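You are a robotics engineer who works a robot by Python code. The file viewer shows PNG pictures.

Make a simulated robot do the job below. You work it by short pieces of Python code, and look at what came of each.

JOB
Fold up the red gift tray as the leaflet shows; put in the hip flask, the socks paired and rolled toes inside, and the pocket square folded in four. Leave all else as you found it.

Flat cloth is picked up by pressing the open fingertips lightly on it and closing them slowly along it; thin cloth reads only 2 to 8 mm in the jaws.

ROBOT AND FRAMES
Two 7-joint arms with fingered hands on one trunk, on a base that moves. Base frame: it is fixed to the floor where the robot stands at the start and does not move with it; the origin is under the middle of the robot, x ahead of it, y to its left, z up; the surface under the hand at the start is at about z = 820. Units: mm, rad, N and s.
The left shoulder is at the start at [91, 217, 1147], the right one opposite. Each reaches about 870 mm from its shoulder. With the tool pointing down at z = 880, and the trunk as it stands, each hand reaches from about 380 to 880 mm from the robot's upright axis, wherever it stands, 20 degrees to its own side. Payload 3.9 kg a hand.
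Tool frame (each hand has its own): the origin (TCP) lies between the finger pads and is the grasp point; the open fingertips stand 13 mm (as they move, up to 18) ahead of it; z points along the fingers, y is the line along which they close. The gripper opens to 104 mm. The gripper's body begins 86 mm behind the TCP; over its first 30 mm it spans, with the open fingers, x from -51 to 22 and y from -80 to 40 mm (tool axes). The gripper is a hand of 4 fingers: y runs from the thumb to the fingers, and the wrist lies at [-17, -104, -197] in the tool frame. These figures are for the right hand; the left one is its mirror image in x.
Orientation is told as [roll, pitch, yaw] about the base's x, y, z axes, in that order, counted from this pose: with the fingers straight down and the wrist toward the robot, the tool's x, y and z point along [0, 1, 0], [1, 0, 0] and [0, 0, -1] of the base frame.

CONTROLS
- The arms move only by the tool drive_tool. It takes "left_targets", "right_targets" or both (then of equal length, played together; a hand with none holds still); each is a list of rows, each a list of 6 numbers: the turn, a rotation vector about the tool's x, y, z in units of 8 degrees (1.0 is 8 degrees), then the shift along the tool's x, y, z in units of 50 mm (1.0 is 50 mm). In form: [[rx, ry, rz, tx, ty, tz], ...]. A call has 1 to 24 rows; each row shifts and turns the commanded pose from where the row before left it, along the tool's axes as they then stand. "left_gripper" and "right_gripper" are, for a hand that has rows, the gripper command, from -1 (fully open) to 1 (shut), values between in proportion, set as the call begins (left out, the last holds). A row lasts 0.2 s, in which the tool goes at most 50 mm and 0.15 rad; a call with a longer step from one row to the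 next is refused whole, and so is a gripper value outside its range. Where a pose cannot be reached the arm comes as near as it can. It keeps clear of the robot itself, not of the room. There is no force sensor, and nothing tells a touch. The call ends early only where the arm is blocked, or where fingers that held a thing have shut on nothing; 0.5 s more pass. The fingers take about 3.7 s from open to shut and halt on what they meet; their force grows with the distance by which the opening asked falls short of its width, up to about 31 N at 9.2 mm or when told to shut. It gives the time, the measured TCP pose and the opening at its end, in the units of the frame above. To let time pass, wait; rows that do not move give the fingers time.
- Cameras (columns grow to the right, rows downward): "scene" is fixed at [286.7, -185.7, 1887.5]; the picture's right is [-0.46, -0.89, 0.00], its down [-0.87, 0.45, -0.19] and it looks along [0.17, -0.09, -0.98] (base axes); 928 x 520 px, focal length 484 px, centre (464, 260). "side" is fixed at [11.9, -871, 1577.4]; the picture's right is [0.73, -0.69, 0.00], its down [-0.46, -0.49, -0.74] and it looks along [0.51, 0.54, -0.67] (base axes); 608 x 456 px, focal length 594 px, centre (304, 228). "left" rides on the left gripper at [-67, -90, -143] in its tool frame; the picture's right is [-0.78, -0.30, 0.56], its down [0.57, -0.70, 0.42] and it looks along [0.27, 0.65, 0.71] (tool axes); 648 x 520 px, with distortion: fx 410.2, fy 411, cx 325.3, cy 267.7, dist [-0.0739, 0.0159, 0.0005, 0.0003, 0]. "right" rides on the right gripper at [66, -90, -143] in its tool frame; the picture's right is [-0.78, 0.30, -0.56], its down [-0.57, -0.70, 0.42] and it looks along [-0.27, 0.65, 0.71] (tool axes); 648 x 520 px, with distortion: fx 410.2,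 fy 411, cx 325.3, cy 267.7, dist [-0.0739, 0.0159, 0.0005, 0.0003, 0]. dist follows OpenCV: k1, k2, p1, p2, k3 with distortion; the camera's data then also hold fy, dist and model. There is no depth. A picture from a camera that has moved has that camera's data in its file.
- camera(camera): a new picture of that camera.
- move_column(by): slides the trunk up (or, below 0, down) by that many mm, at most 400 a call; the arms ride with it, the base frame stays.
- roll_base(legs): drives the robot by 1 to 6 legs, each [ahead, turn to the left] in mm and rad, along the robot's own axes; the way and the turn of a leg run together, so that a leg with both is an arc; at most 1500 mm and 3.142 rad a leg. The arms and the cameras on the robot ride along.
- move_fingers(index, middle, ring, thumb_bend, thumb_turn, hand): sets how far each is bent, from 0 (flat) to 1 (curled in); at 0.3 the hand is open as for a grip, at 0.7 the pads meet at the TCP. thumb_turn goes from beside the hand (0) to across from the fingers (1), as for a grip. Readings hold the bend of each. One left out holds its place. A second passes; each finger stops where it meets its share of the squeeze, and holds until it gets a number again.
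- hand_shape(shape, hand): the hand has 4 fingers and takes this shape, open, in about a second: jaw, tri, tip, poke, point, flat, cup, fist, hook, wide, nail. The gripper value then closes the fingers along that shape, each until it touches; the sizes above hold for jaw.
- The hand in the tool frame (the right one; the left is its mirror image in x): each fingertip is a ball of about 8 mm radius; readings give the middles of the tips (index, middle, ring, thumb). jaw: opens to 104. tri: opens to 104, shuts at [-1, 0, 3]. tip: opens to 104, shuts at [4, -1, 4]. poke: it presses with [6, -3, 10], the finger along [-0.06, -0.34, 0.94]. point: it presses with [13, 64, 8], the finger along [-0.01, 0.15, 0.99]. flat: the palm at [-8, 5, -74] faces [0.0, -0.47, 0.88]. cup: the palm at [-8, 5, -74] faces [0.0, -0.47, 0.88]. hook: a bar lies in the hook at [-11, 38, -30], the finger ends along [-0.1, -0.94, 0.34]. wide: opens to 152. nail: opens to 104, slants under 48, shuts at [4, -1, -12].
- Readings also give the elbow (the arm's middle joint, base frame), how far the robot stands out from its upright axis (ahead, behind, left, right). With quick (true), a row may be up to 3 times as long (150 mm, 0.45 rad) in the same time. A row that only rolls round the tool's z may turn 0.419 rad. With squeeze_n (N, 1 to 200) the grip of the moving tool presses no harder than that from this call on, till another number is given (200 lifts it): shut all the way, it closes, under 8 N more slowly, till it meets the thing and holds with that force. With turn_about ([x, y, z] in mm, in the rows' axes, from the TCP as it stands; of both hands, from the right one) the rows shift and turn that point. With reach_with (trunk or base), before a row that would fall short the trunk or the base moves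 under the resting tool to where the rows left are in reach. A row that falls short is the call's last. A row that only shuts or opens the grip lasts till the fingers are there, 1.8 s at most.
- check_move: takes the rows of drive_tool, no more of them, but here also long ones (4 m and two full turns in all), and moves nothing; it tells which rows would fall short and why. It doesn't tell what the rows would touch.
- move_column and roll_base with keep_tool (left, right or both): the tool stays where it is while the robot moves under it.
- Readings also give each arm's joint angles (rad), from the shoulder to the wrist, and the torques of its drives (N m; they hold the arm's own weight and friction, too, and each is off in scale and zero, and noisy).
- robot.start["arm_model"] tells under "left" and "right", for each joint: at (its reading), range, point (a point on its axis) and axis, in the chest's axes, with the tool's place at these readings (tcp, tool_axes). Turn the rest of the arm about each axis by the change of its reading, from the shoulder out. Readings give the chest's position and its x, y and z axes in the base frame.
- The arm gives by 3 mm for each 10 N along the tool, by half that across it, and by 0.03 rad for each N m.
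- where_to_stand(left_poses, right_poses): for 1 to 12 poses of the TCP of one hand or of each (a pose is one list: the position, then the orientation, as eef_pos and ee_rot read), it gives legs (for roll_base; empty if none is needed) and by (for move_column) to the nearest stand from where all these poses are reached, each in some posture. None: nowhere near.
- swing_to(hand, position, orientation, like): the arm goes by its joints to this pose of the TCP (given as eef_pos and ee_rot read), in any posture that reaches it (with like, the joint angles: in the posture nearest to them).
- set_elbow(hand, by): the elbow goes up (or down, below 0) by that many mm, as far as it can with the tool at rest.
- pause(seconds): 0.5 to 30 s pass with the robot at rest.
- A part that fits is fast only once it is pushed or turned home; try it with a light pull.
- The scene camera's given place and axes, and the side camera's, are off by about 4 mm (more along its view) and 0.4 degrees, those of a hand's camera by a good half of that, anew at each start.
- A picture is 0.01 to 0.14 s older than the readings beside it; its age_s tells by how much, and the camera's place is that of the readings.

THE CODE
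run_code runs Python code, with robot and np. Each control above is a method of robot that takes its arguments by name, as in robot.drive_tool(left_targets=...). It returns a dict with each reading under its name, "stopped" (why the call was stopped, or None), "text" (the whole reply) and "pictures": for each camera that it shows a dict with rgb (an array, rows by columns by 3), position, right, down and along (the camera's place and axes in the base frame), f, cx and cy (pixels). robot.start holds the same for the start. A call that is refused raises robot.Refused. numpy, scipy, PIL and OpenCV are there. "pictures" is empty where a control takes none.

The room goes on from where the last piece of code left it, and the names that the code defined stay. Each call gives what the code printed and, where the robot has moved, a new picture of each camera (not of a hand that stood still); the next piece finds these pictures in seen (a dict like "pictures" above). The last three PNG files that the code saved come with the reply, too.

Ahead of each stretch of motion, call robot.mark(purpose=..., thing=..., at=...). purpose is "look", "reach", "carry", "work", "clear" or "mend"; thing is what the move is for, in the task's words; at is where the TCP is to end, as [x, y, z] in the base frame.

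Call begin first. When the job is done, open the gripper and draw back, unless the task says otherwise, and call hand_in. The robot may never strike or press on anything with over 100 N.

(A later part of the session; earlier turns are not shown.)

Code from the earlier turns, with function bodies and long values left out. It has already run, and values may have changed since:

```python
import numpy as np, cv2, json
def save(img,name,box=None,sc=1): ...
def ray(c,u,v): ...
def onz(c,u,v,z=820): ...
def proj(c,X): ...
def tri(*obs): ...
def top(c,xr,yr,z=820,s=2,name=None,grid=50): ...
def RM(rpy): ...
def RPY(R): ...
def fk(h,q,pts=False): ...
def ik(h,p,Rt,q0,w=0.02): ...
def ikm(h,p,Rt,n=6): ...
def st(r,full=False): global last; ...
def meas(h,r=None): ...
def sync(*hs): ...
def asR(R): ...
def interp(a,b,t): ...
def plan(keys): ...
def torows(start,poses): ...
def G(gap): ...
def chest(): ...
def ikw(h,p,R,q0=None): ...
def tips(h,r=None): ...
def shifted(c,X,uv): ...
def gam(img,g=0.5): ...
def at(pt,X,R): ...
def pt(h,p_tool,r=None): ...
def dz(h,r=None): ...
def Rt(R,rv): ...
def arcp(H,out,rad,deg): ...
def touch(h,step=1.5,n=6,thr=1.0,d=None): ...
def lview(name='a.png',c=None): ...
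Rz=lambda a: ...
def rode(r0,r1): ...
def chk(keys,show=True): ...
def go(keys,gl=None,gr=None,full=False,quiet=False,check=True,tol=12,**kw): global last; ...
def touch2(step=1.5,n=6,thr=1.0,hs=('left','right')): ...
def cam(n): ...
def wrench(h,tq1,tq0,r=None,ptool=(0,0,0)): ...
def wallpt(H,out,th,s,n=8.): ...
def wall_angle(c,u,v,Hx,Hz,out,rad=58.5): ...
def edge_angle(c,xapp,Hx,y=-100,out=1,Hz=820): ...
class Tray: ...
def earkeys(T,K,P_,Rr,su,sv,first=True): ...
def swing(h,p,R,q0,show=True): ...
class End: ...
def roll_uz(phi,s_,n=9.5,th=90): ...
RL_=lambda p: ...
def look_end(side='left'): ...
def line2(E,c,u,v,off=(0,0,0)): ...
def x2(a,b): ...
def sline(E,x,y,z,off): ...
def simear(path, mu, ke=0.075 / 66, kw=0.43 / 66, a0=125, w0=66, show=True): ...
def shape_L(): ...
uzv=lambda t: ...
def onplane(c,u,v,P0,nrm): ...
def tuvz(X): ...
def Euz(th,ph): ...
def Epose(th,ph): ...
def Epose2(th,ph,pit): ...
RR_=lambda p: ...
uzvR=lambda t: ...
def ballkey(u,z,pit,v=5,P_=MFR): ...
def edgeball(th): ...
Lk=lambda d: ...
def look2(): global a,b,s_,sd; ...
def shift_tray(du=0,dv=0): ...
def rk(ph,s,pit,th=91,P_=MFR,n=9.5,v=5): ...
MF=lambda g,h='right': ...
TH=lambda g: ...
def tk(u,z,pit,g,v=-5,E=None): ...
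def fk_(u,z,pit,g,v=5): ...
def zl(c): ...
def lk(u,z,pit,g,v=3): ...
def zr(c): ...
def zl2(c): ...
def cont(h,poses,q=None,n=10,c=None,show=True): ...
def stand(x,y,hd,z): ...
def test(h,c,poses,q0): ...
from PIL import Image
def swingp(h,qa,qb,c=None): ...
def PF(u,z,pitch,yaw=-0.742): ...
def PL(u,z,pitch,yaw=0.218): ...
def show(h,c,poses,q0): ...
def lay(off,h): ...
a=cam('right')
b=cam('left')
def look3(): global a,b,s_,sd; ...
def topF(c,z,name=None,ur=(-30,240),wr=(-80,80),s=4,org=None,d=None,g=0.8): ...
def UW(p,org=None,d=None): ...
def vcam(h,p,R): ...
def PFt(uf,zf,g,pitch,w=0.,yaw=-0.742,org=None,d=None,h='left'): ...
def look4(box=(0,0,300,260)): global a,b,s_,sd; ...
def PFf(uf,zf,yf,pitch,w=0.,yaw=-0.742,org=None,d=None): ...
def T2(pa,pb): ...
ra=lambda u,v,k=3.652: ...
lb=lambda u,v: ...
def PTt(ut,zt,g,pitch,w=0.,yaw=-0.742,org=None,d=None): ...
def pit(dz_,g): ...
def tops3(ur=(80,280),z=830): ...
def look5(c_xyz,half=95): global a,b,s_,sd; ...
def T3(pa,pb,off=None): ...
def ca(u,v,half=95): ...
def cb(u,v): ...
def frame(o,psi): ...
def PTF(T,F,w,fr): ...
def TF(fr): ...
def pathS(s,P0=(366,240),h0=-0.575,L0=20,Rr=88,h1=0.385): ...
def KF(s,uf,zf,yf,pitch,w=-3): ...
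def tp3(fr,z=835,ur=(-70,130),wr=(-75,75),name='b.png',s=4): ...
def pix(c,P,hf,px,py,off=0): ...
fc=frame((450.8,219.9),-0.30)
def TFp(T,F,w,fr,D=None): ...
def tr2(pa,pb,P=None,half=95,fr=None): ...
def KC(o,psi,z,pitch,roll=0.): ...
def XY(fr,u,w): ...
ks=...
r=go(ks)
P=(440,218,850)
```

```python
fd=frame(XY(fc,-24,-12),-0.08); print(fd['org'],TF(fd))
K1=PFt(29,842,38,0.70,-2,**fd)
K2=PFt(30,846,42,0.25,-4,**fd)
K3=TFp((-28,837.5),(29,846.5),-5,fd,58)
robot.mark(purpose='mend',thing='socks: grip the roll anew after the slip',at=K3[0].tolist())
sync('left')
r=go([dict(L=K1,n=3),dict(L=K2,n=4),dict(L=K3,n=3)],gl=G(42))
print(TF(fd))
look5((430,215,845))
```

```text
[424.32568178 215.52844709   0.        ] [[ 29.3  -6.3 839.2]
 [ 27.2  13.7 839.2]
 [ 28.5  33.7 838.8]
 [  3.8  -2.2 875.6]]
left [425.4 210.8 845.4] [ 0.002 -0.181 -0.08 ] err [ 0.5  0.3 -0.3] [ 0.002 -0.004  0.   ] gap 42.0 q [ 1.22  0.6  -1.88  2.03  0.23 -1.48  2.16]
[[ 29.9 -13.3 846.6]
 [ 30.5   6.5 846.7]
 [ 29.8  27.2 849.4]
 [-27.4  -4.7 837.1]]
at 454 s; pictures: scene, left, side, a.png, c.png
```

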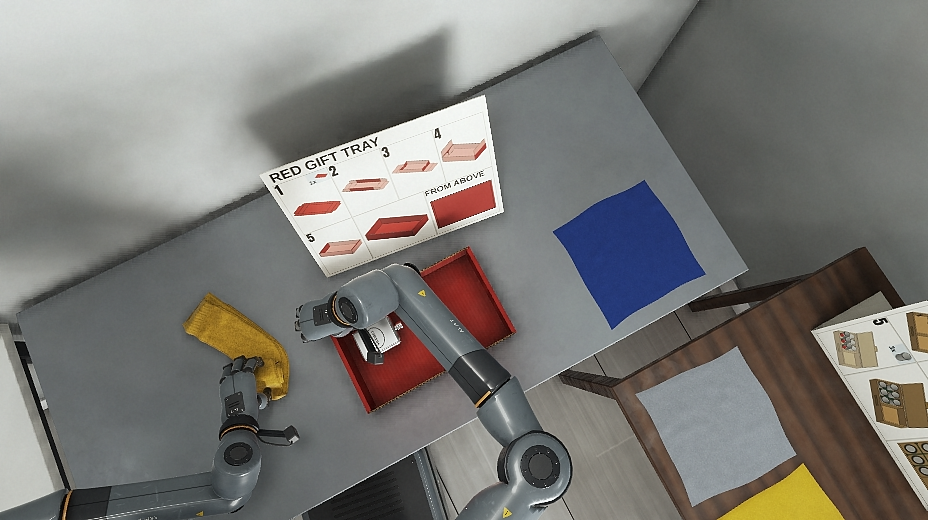

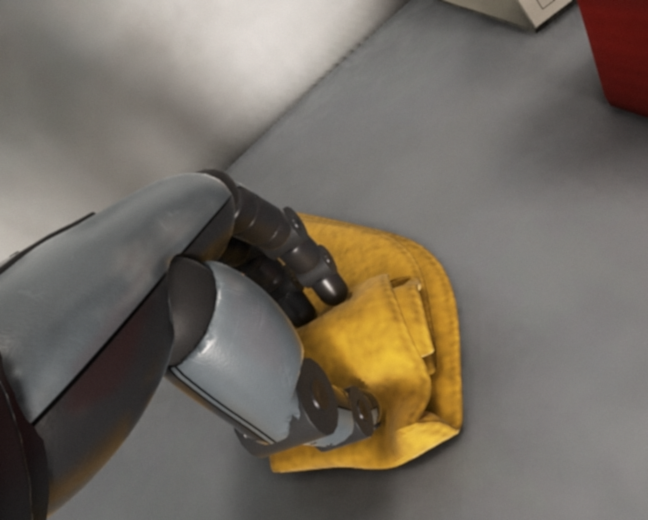

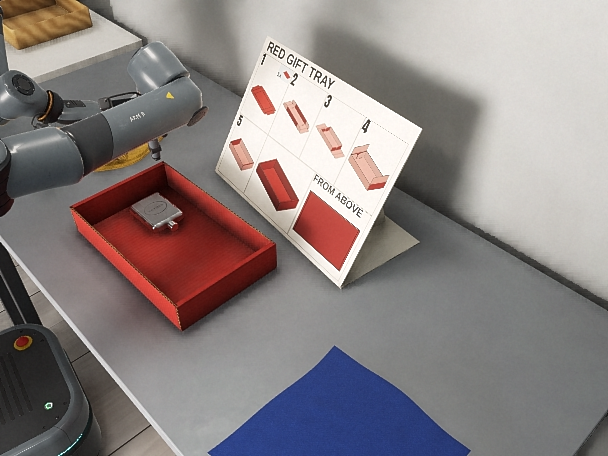

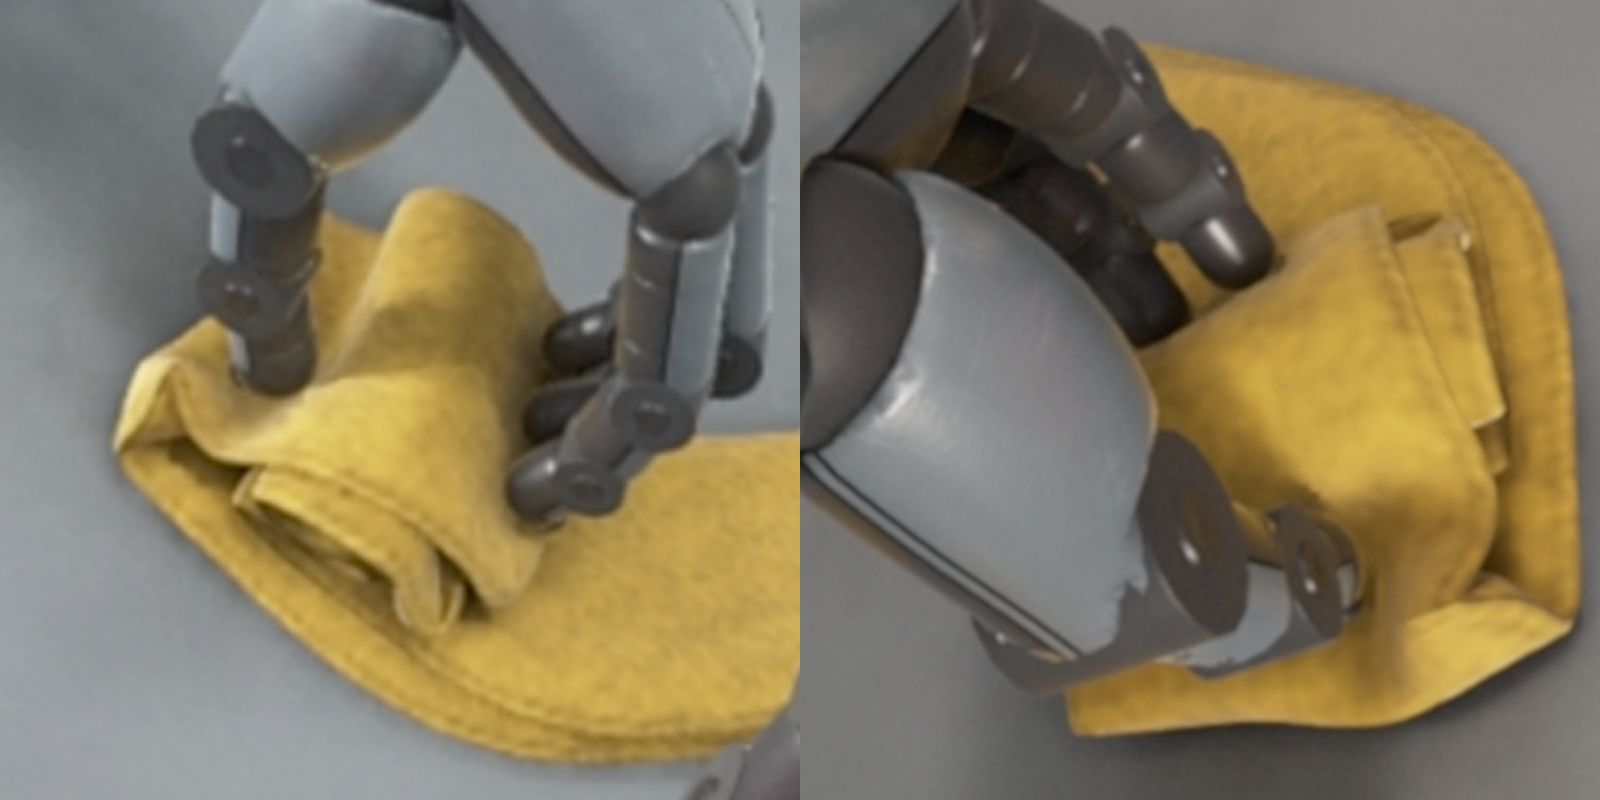

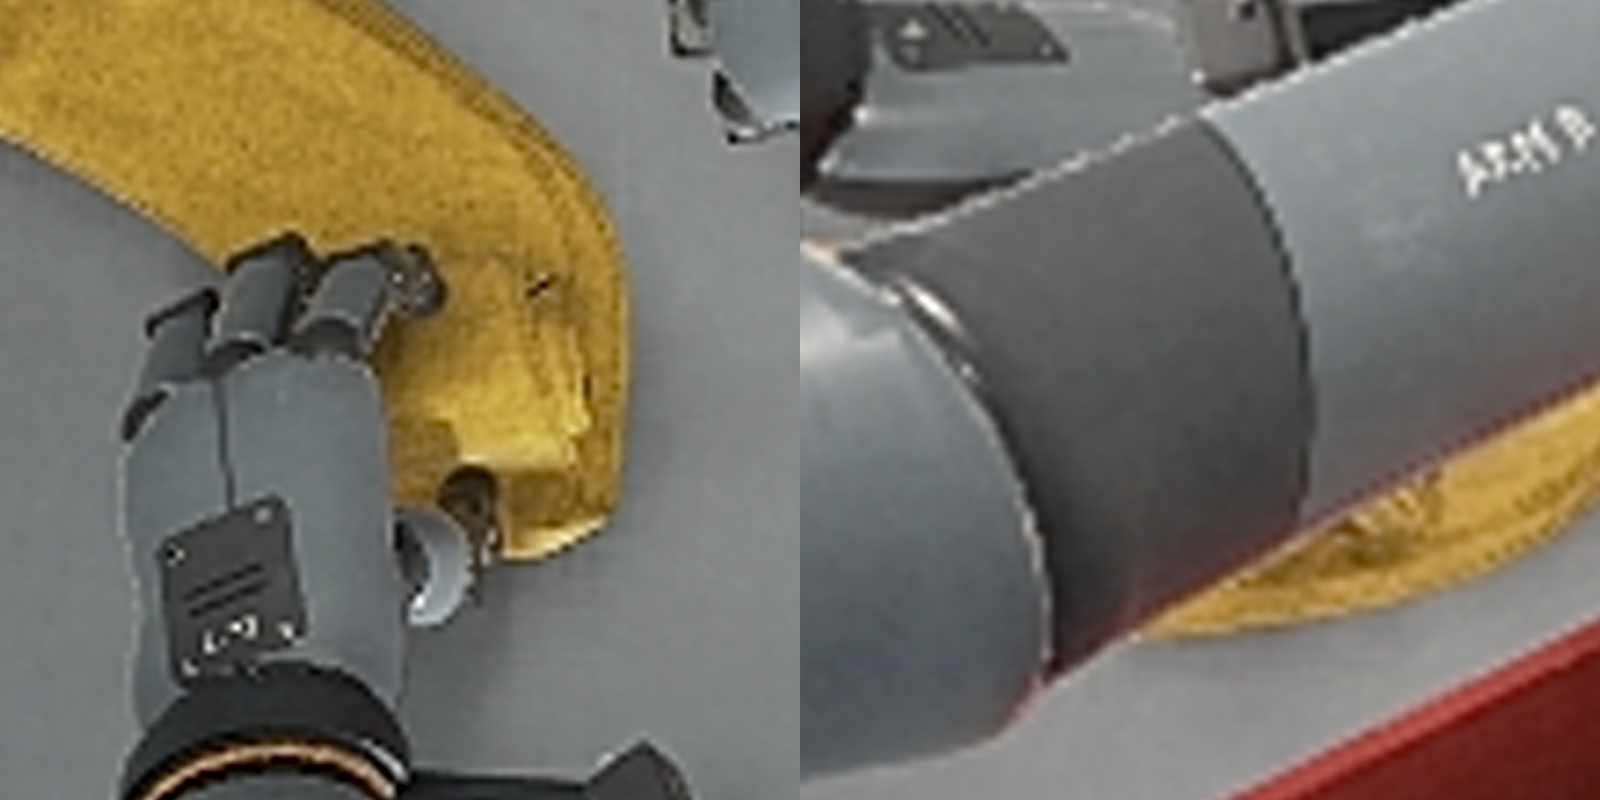

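```python
K=KC(XY(fd,1.5,-5),-0.08,839.5,-0.09)
r=go([dict(L=K,n=1),dict(L=K,n=5)],gl=1.0,squeeze_n=10,full=True)
print(TF(fd))
look5((430,215,845))
```

```text
left [426.7 210.3 842.9] [-0.004 -0.096 -0.08 ] err [ 0.1 -0.  -0.3] [-0.004 -0.006 -0.   ] gap 3.1 q [ 1.22  0.62 -1.84  2.02  0.32 -1.42  2.11]
    bend [0.66, 0.68, 0.71, 0.67, 1.0] tips [[-8.8, 9.9, 5.4], [10.8, 10.0, 5.4], [30.0, 5.4, -0.2], [-0.5, -16.2, 3.8]] tq [15.49, 2.24, 7.23, 2.46, -1.07, -0.31, 0.28]
[[ 13.1 -13.8 838.5]
 [ 13.3   5.7 838.4]
 [  8.1  25.  843.5]
 [-13.   -5.6 837.6]]
at 456 s; pictures: scene, left, side, a.png, c.png
```

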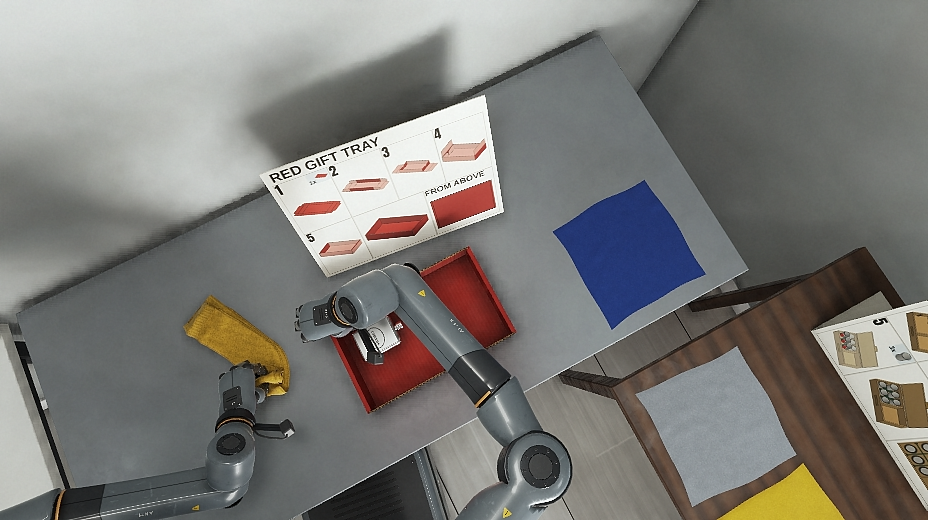

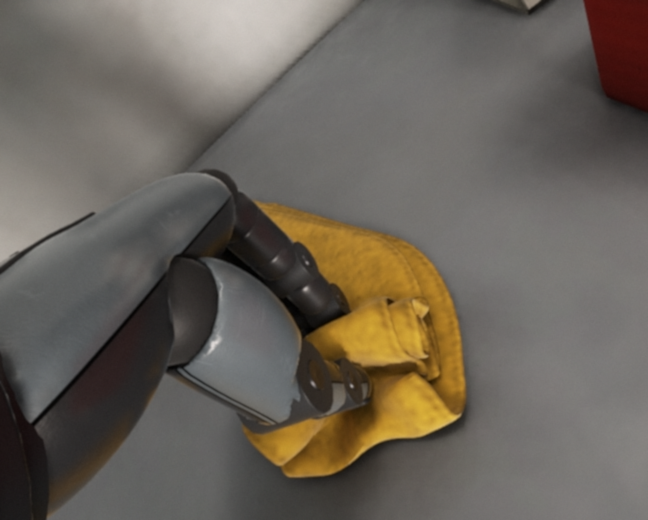

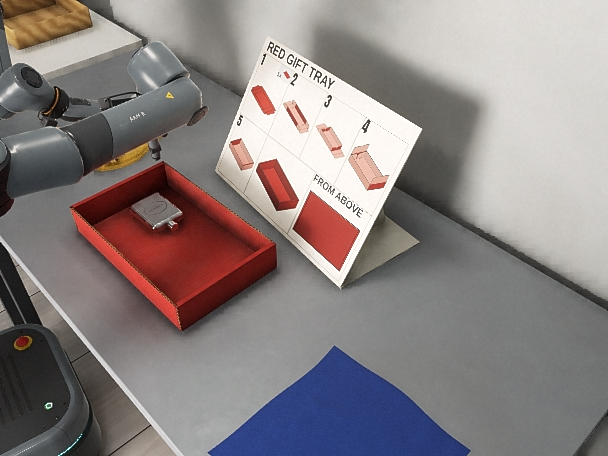

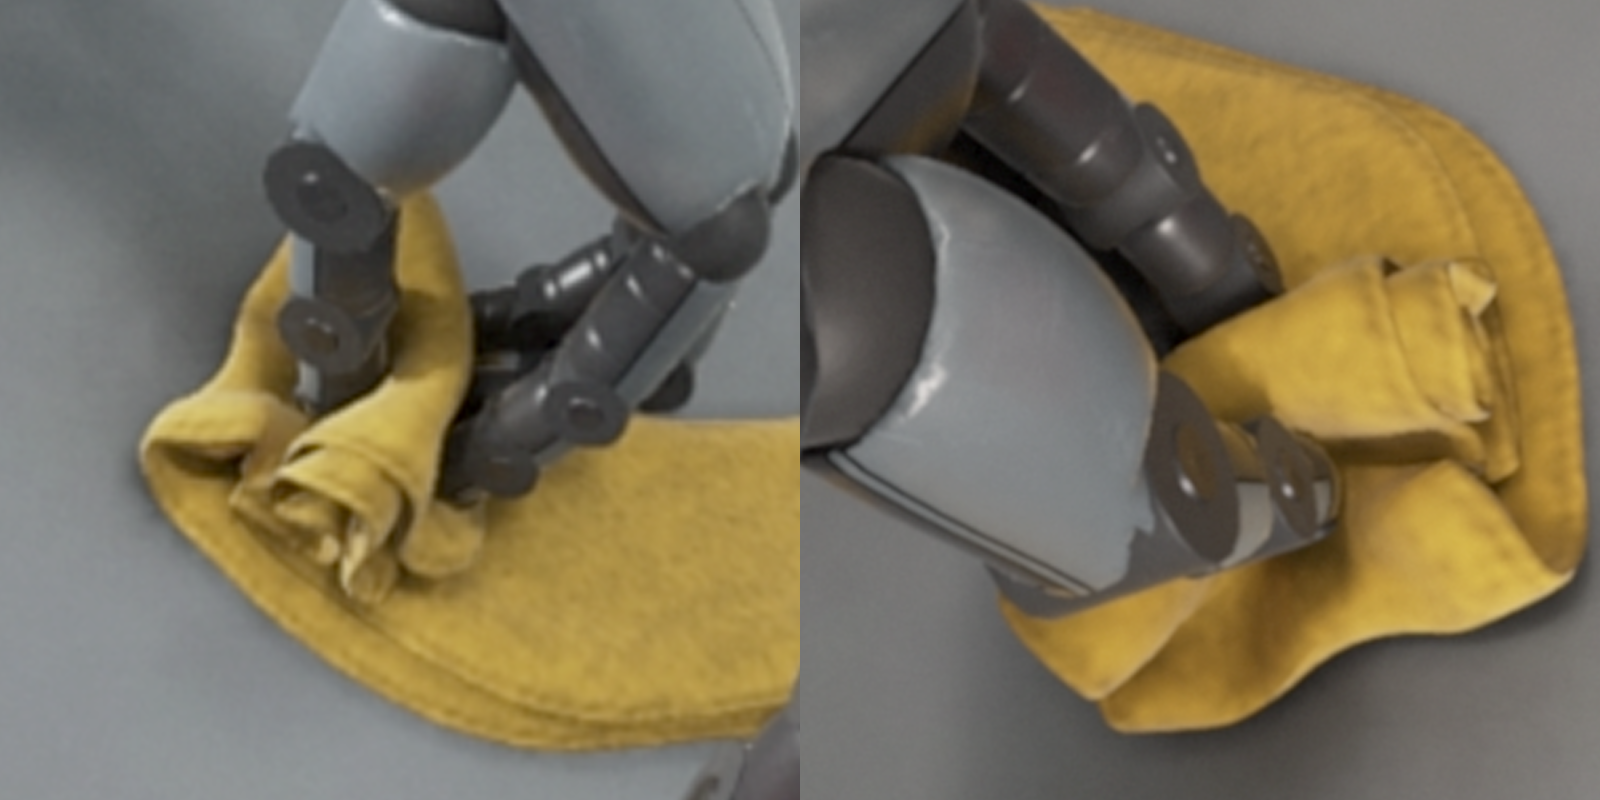

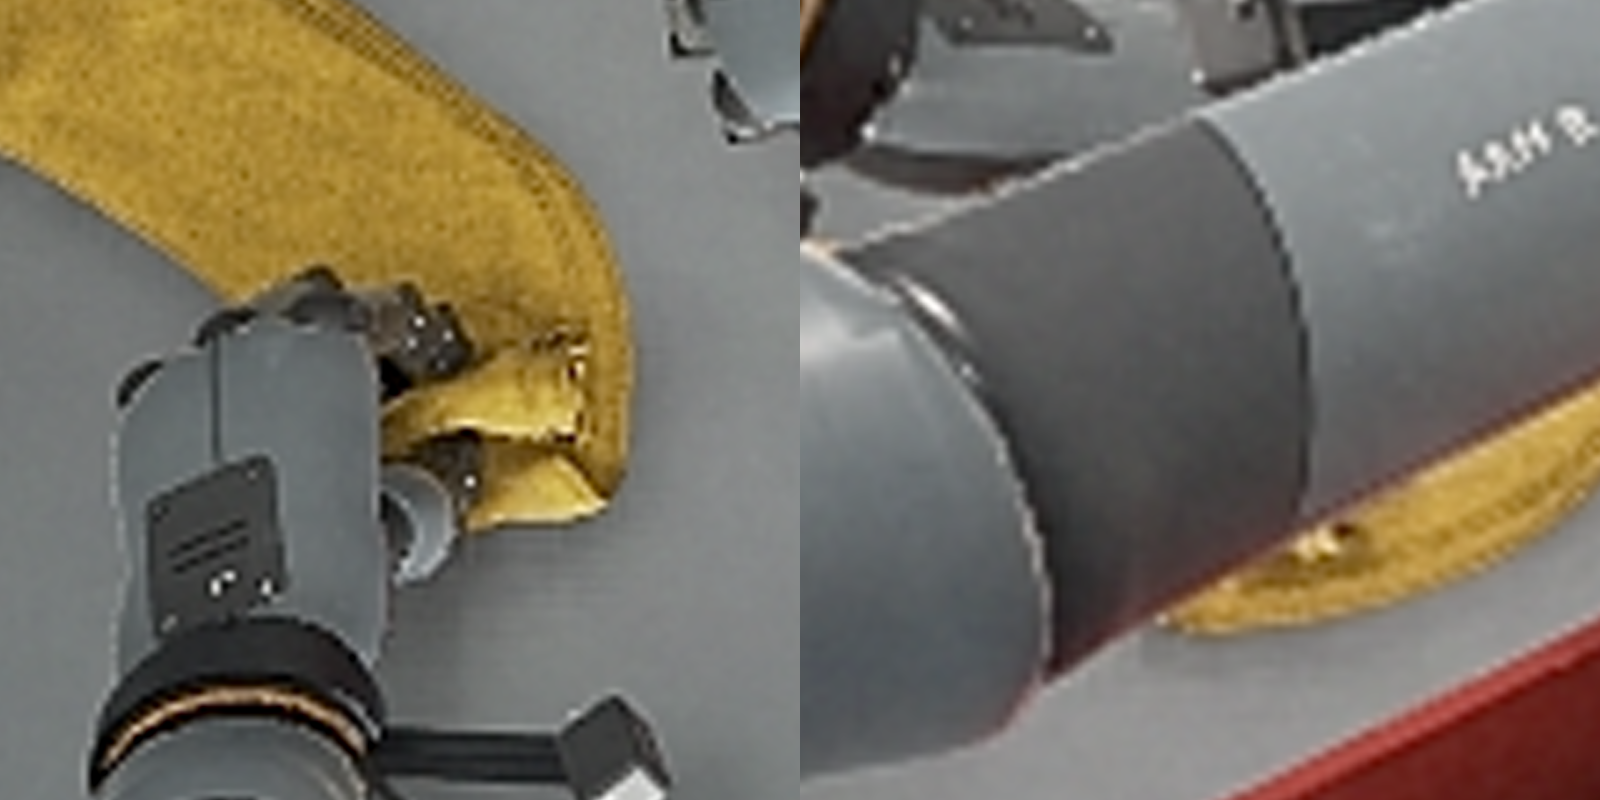

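```python
ks=[dict(L=KC(XY(fd,0,-5),-0.06,852,0.08),n=2),
    dict(L=KC(XY(fd,-1,-5),0.02,866,0.48),n=3),
    dict(L=KC(XY(fd,-7,-6),0.10,864,0.86),n=3),
    dict(L=KC(XY(fd,-16,-8),0.15,852,1.0),n=2)]
robot.mark(purpose='work',thing='socks: roll on toward the cuff',at=ks[-1]['L'][0].tolist())
r=go(ks,full=True)
print(TF(fd))
look5((415,212,848))
Image.fromarray(np.hstack([gam(b['rgb'],0.75),gam(a['rgb'],0.75)])).save('b.png')
```

```text
left [411.4 209.8 852.4] [0.002 0.996 0.145] err [-0.1  0.4 -0.3] [ 0.002 -0.004 -0.007] gap 0.0 q [ 1.18  0.56 -1.39  1.52  1.66 -1.38  1.42]
    bend [0.68, 0.7, 0.72, 0.67, 1.0] tips [[-7.9, 5.8, 5.2], [10.6, 6.3, 3.7], [29.0, 0.8, 0.3], [0.9, -17.2, 4.3]] tq [19.24, 2.7, 7.87, 1.73, -0.53, 0.02, 0.28]
[[-11.9 -14.7 844.7]
 [-14.5   3.6 845.1]
 [-18.7  21.5 851.6]
 [-25.3  -8.8 864.5]]
at 458 s; pictures: scene, left, side, a.png, c.png, b.png
```

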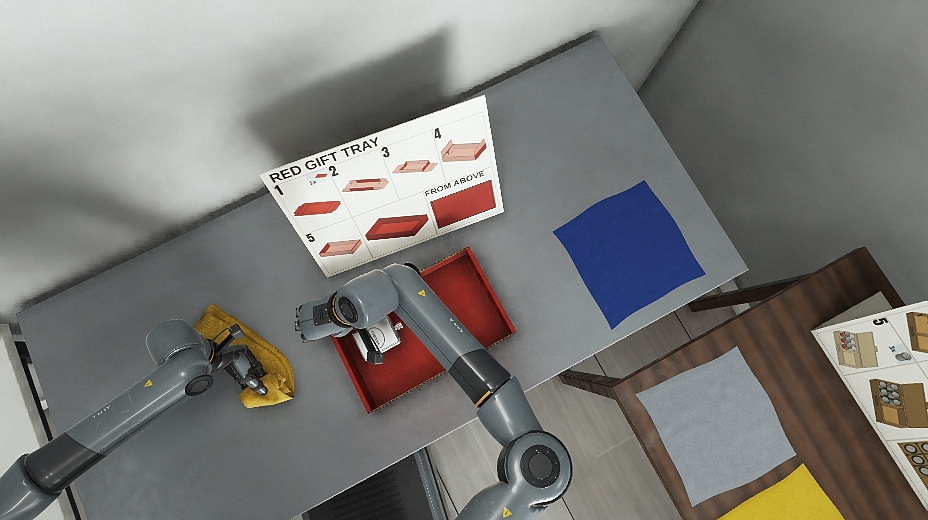

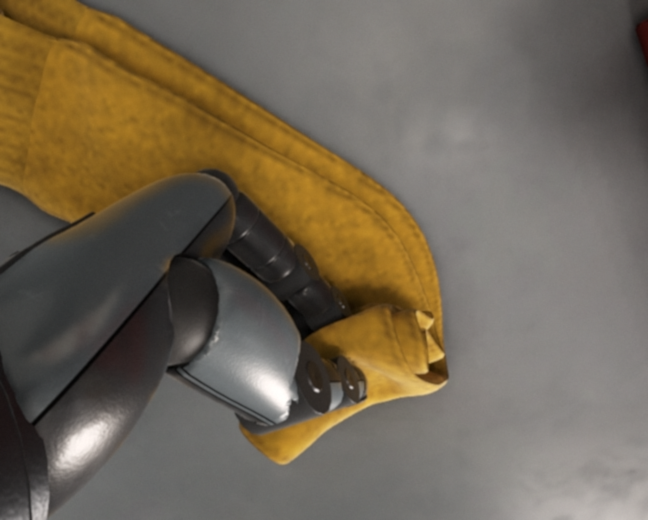

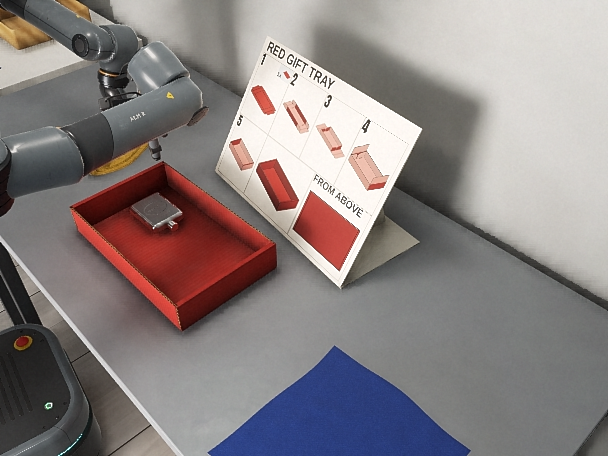

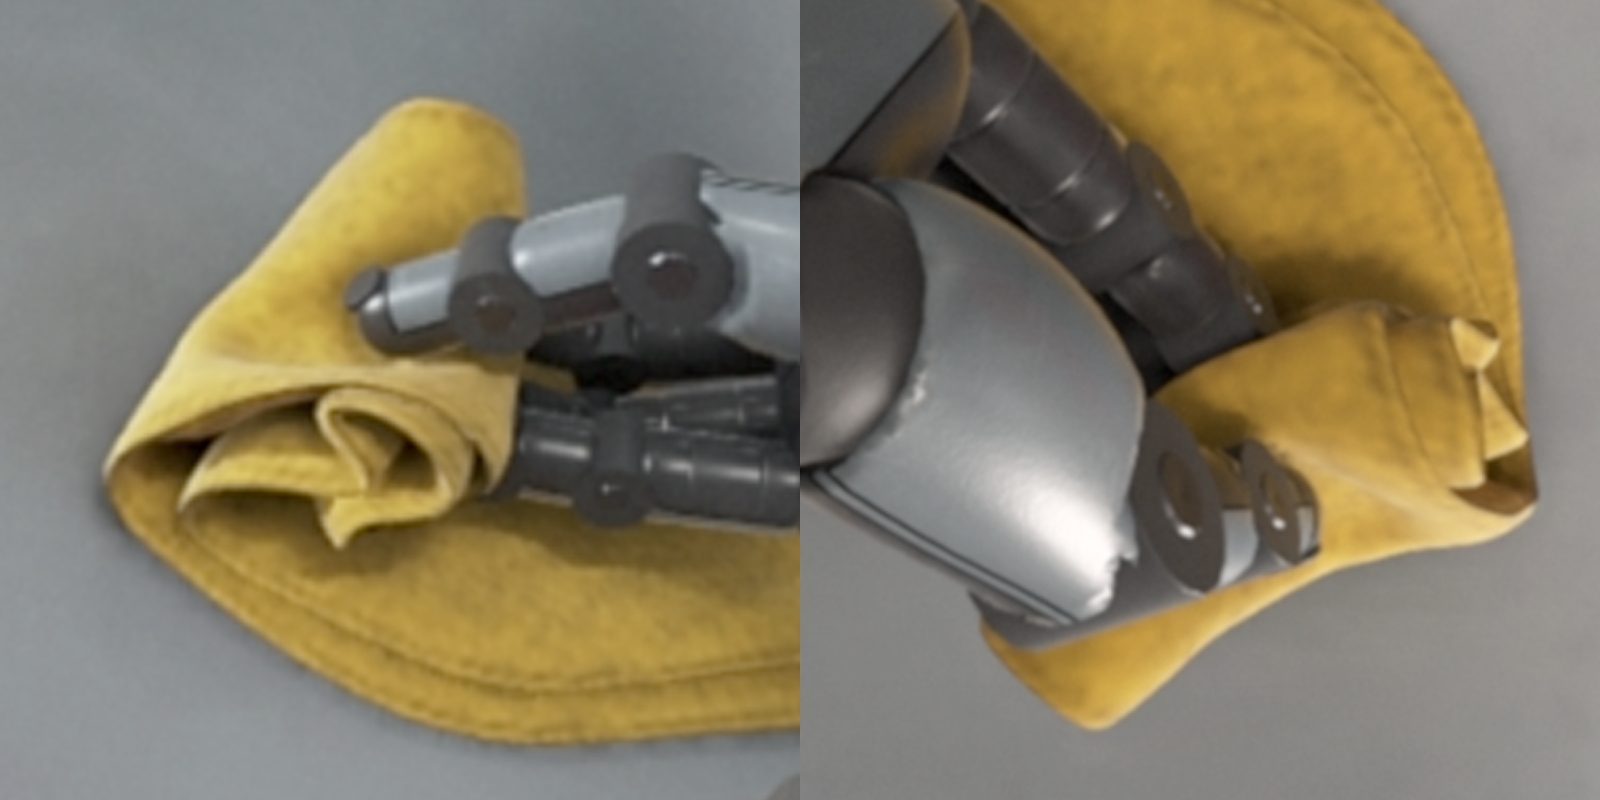

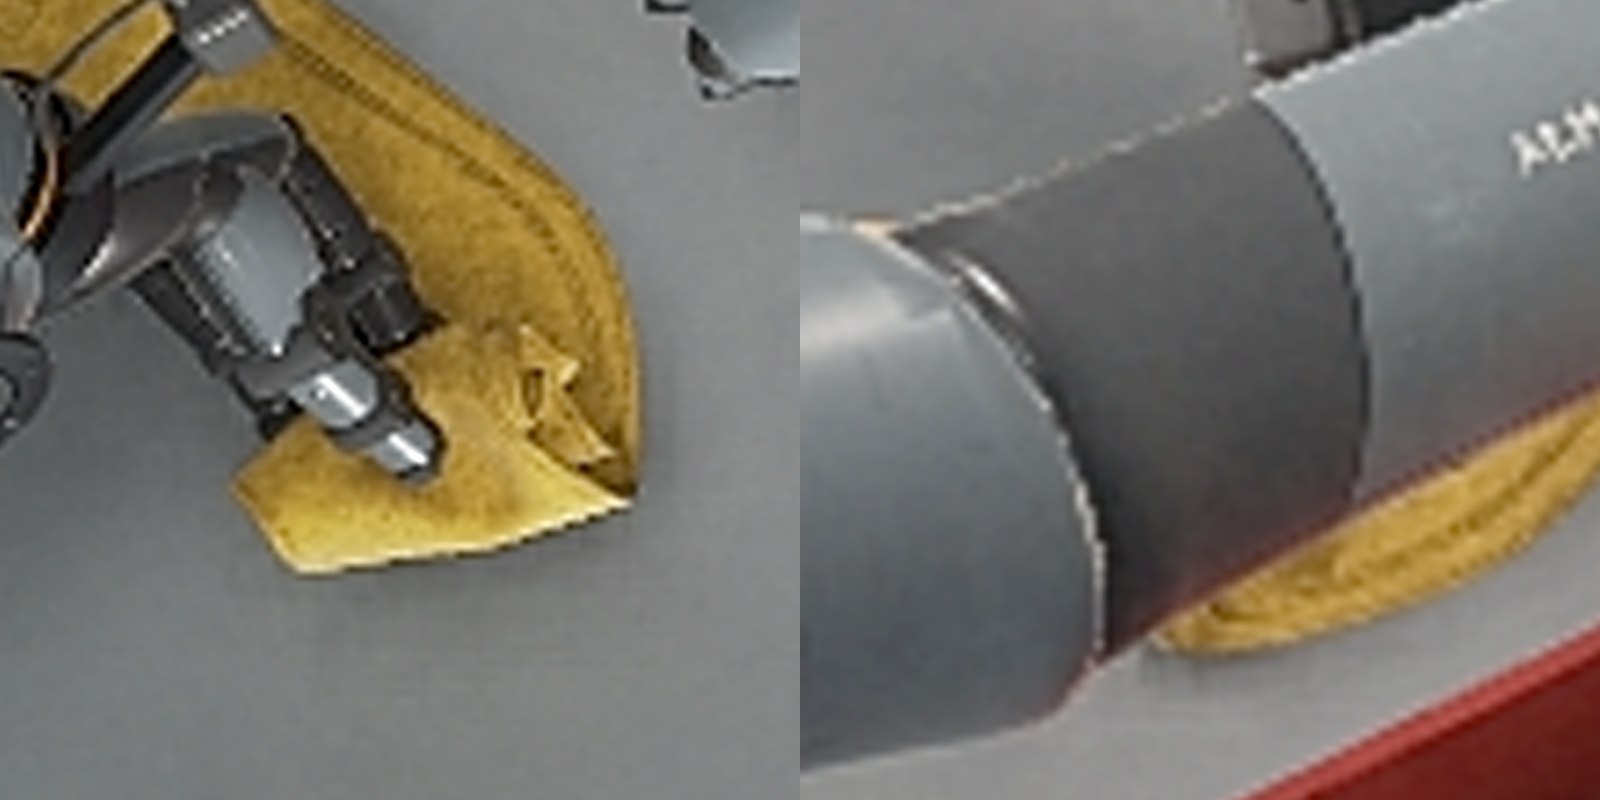

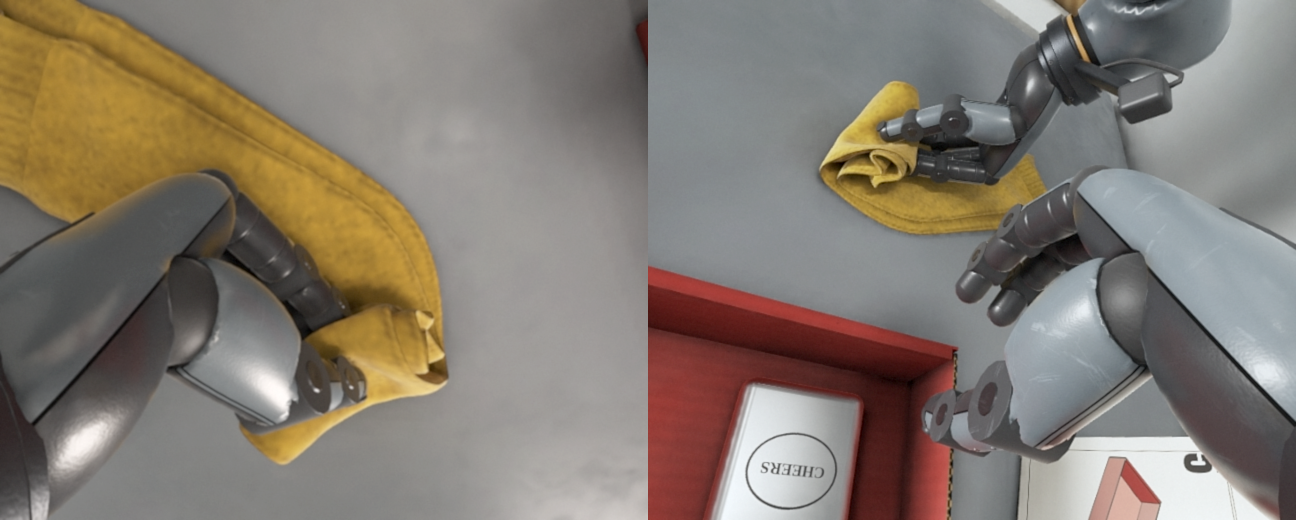

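```python
P=(415,212,848)
print('rear corner A',tr2((105,475),(1535,495),P,fr=fd))
print('B crest',tr2((320,412),(1480,482),P,fr=fd))
print('B rear',tr2((182,510),(1525,438),P,fr=fd))
def tpx(z=826,xr=(300,660),yr=(110,350),s=2.4,name='b.png'):
    f0=frame((0,0),0)
    tp3(f0,z=z,ur=xr,wr=yr,name=name,s=s)
tpx()
```

```text
rear corner A (array([-54.1, -48.7, 840.2]), [1.5, 1.5])
B crest (array([-25.8, -42.8, 871.9]), [0.0, 0.0])
B rear (array([-39.7, -51.3, 843.7]), [1.5, 1.5])
at 458 s; pictures: b.png
```

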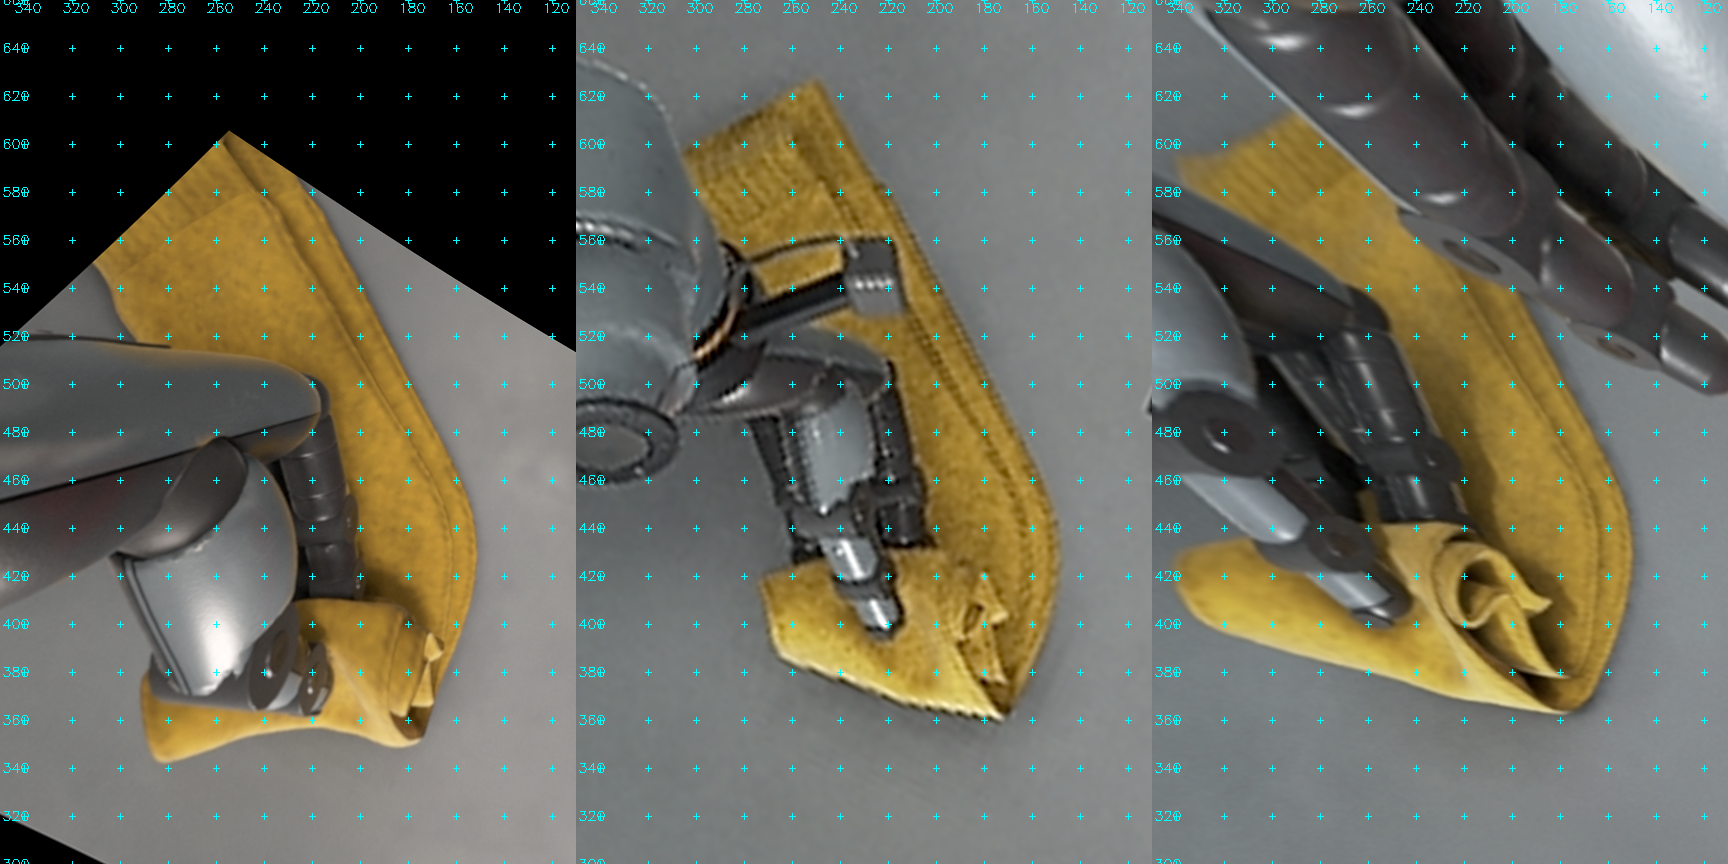

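```python
fe=frame((405,209),0.15); print(TF(fe))
ks=[dict(L=KC(XY(fe,2,0),0.17,846.5,0.88),n=1),dict(L=KC(XY(fe,0,0),0.20,841.5,0.52),n=3)]
fe=frame((405,209),0.20)
robot.mark(purpose='work',thing='socks: set the core down and let go',at=PTt(-12,849,44,0.2,0,**fe)[0].tolist())
r=go(ks); print(TF(fe))
r=go([dict(L=PTt(-13.5,848.5,16,0.36,0,**fe),n=3),dict(L=PTt(-13,848.5,31,0.24,0,**fe),n=3),dict(L=PTt(-12,849,44,0.19,0,**fe),n=2)],gl=G(46))
print(TF(fe))
look5((410,210,845))
Image.fromarray(np.hstack([gam(b['rgb'],0.75),gam(a['rgb'],0.75)])).save('b.png')
```

```text
[[ 5.200e+00 -8.100e+00  8.447e+02]
 [ 6.800e+00  1.040e+01  8.451e+02]
 [ 6.800e+00  2.880e+01  8.516e+02]
 [-6.600e+00  8.000e-01  8.645e+02]]
left [408.1 209.8 843.5] [-0.002  0.517  0.192] err [ 0.1  0.2 -0.4] [-0.001 -0.003 -0.007] gap 0.0 q [ 1.25  0.65 -1.6   1.89  1.12 -1.28  1.93]
[[  5.6  -7.8 836.1]
 [  6.4  10.6 836.1]
 [  4.   29.2 842.8]
 [-12.7   1.6 847.8]]
left [424.3 213.5 845.2] [0.005 0.185 0.202] err [ 0.7  0.7 -0.9] [ 0.006 -0.004  0.001] gap 46.0 q [ 1.29  0.61 -1.73  1.97  0.78 -1.41  2.18]
[[ 4.940e+01 -1.000e+01  8.349e+02]
 [ 4.890e+01  1.150e+01  8.358e+02]
 [ 5.030e+01  3.300e+01  8.386e+02]
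 [-1.170e+01  8.000e-01  8.480e+02]]
at 462 s; pictures: scene, left, side, a.png, c.png, b.png
```

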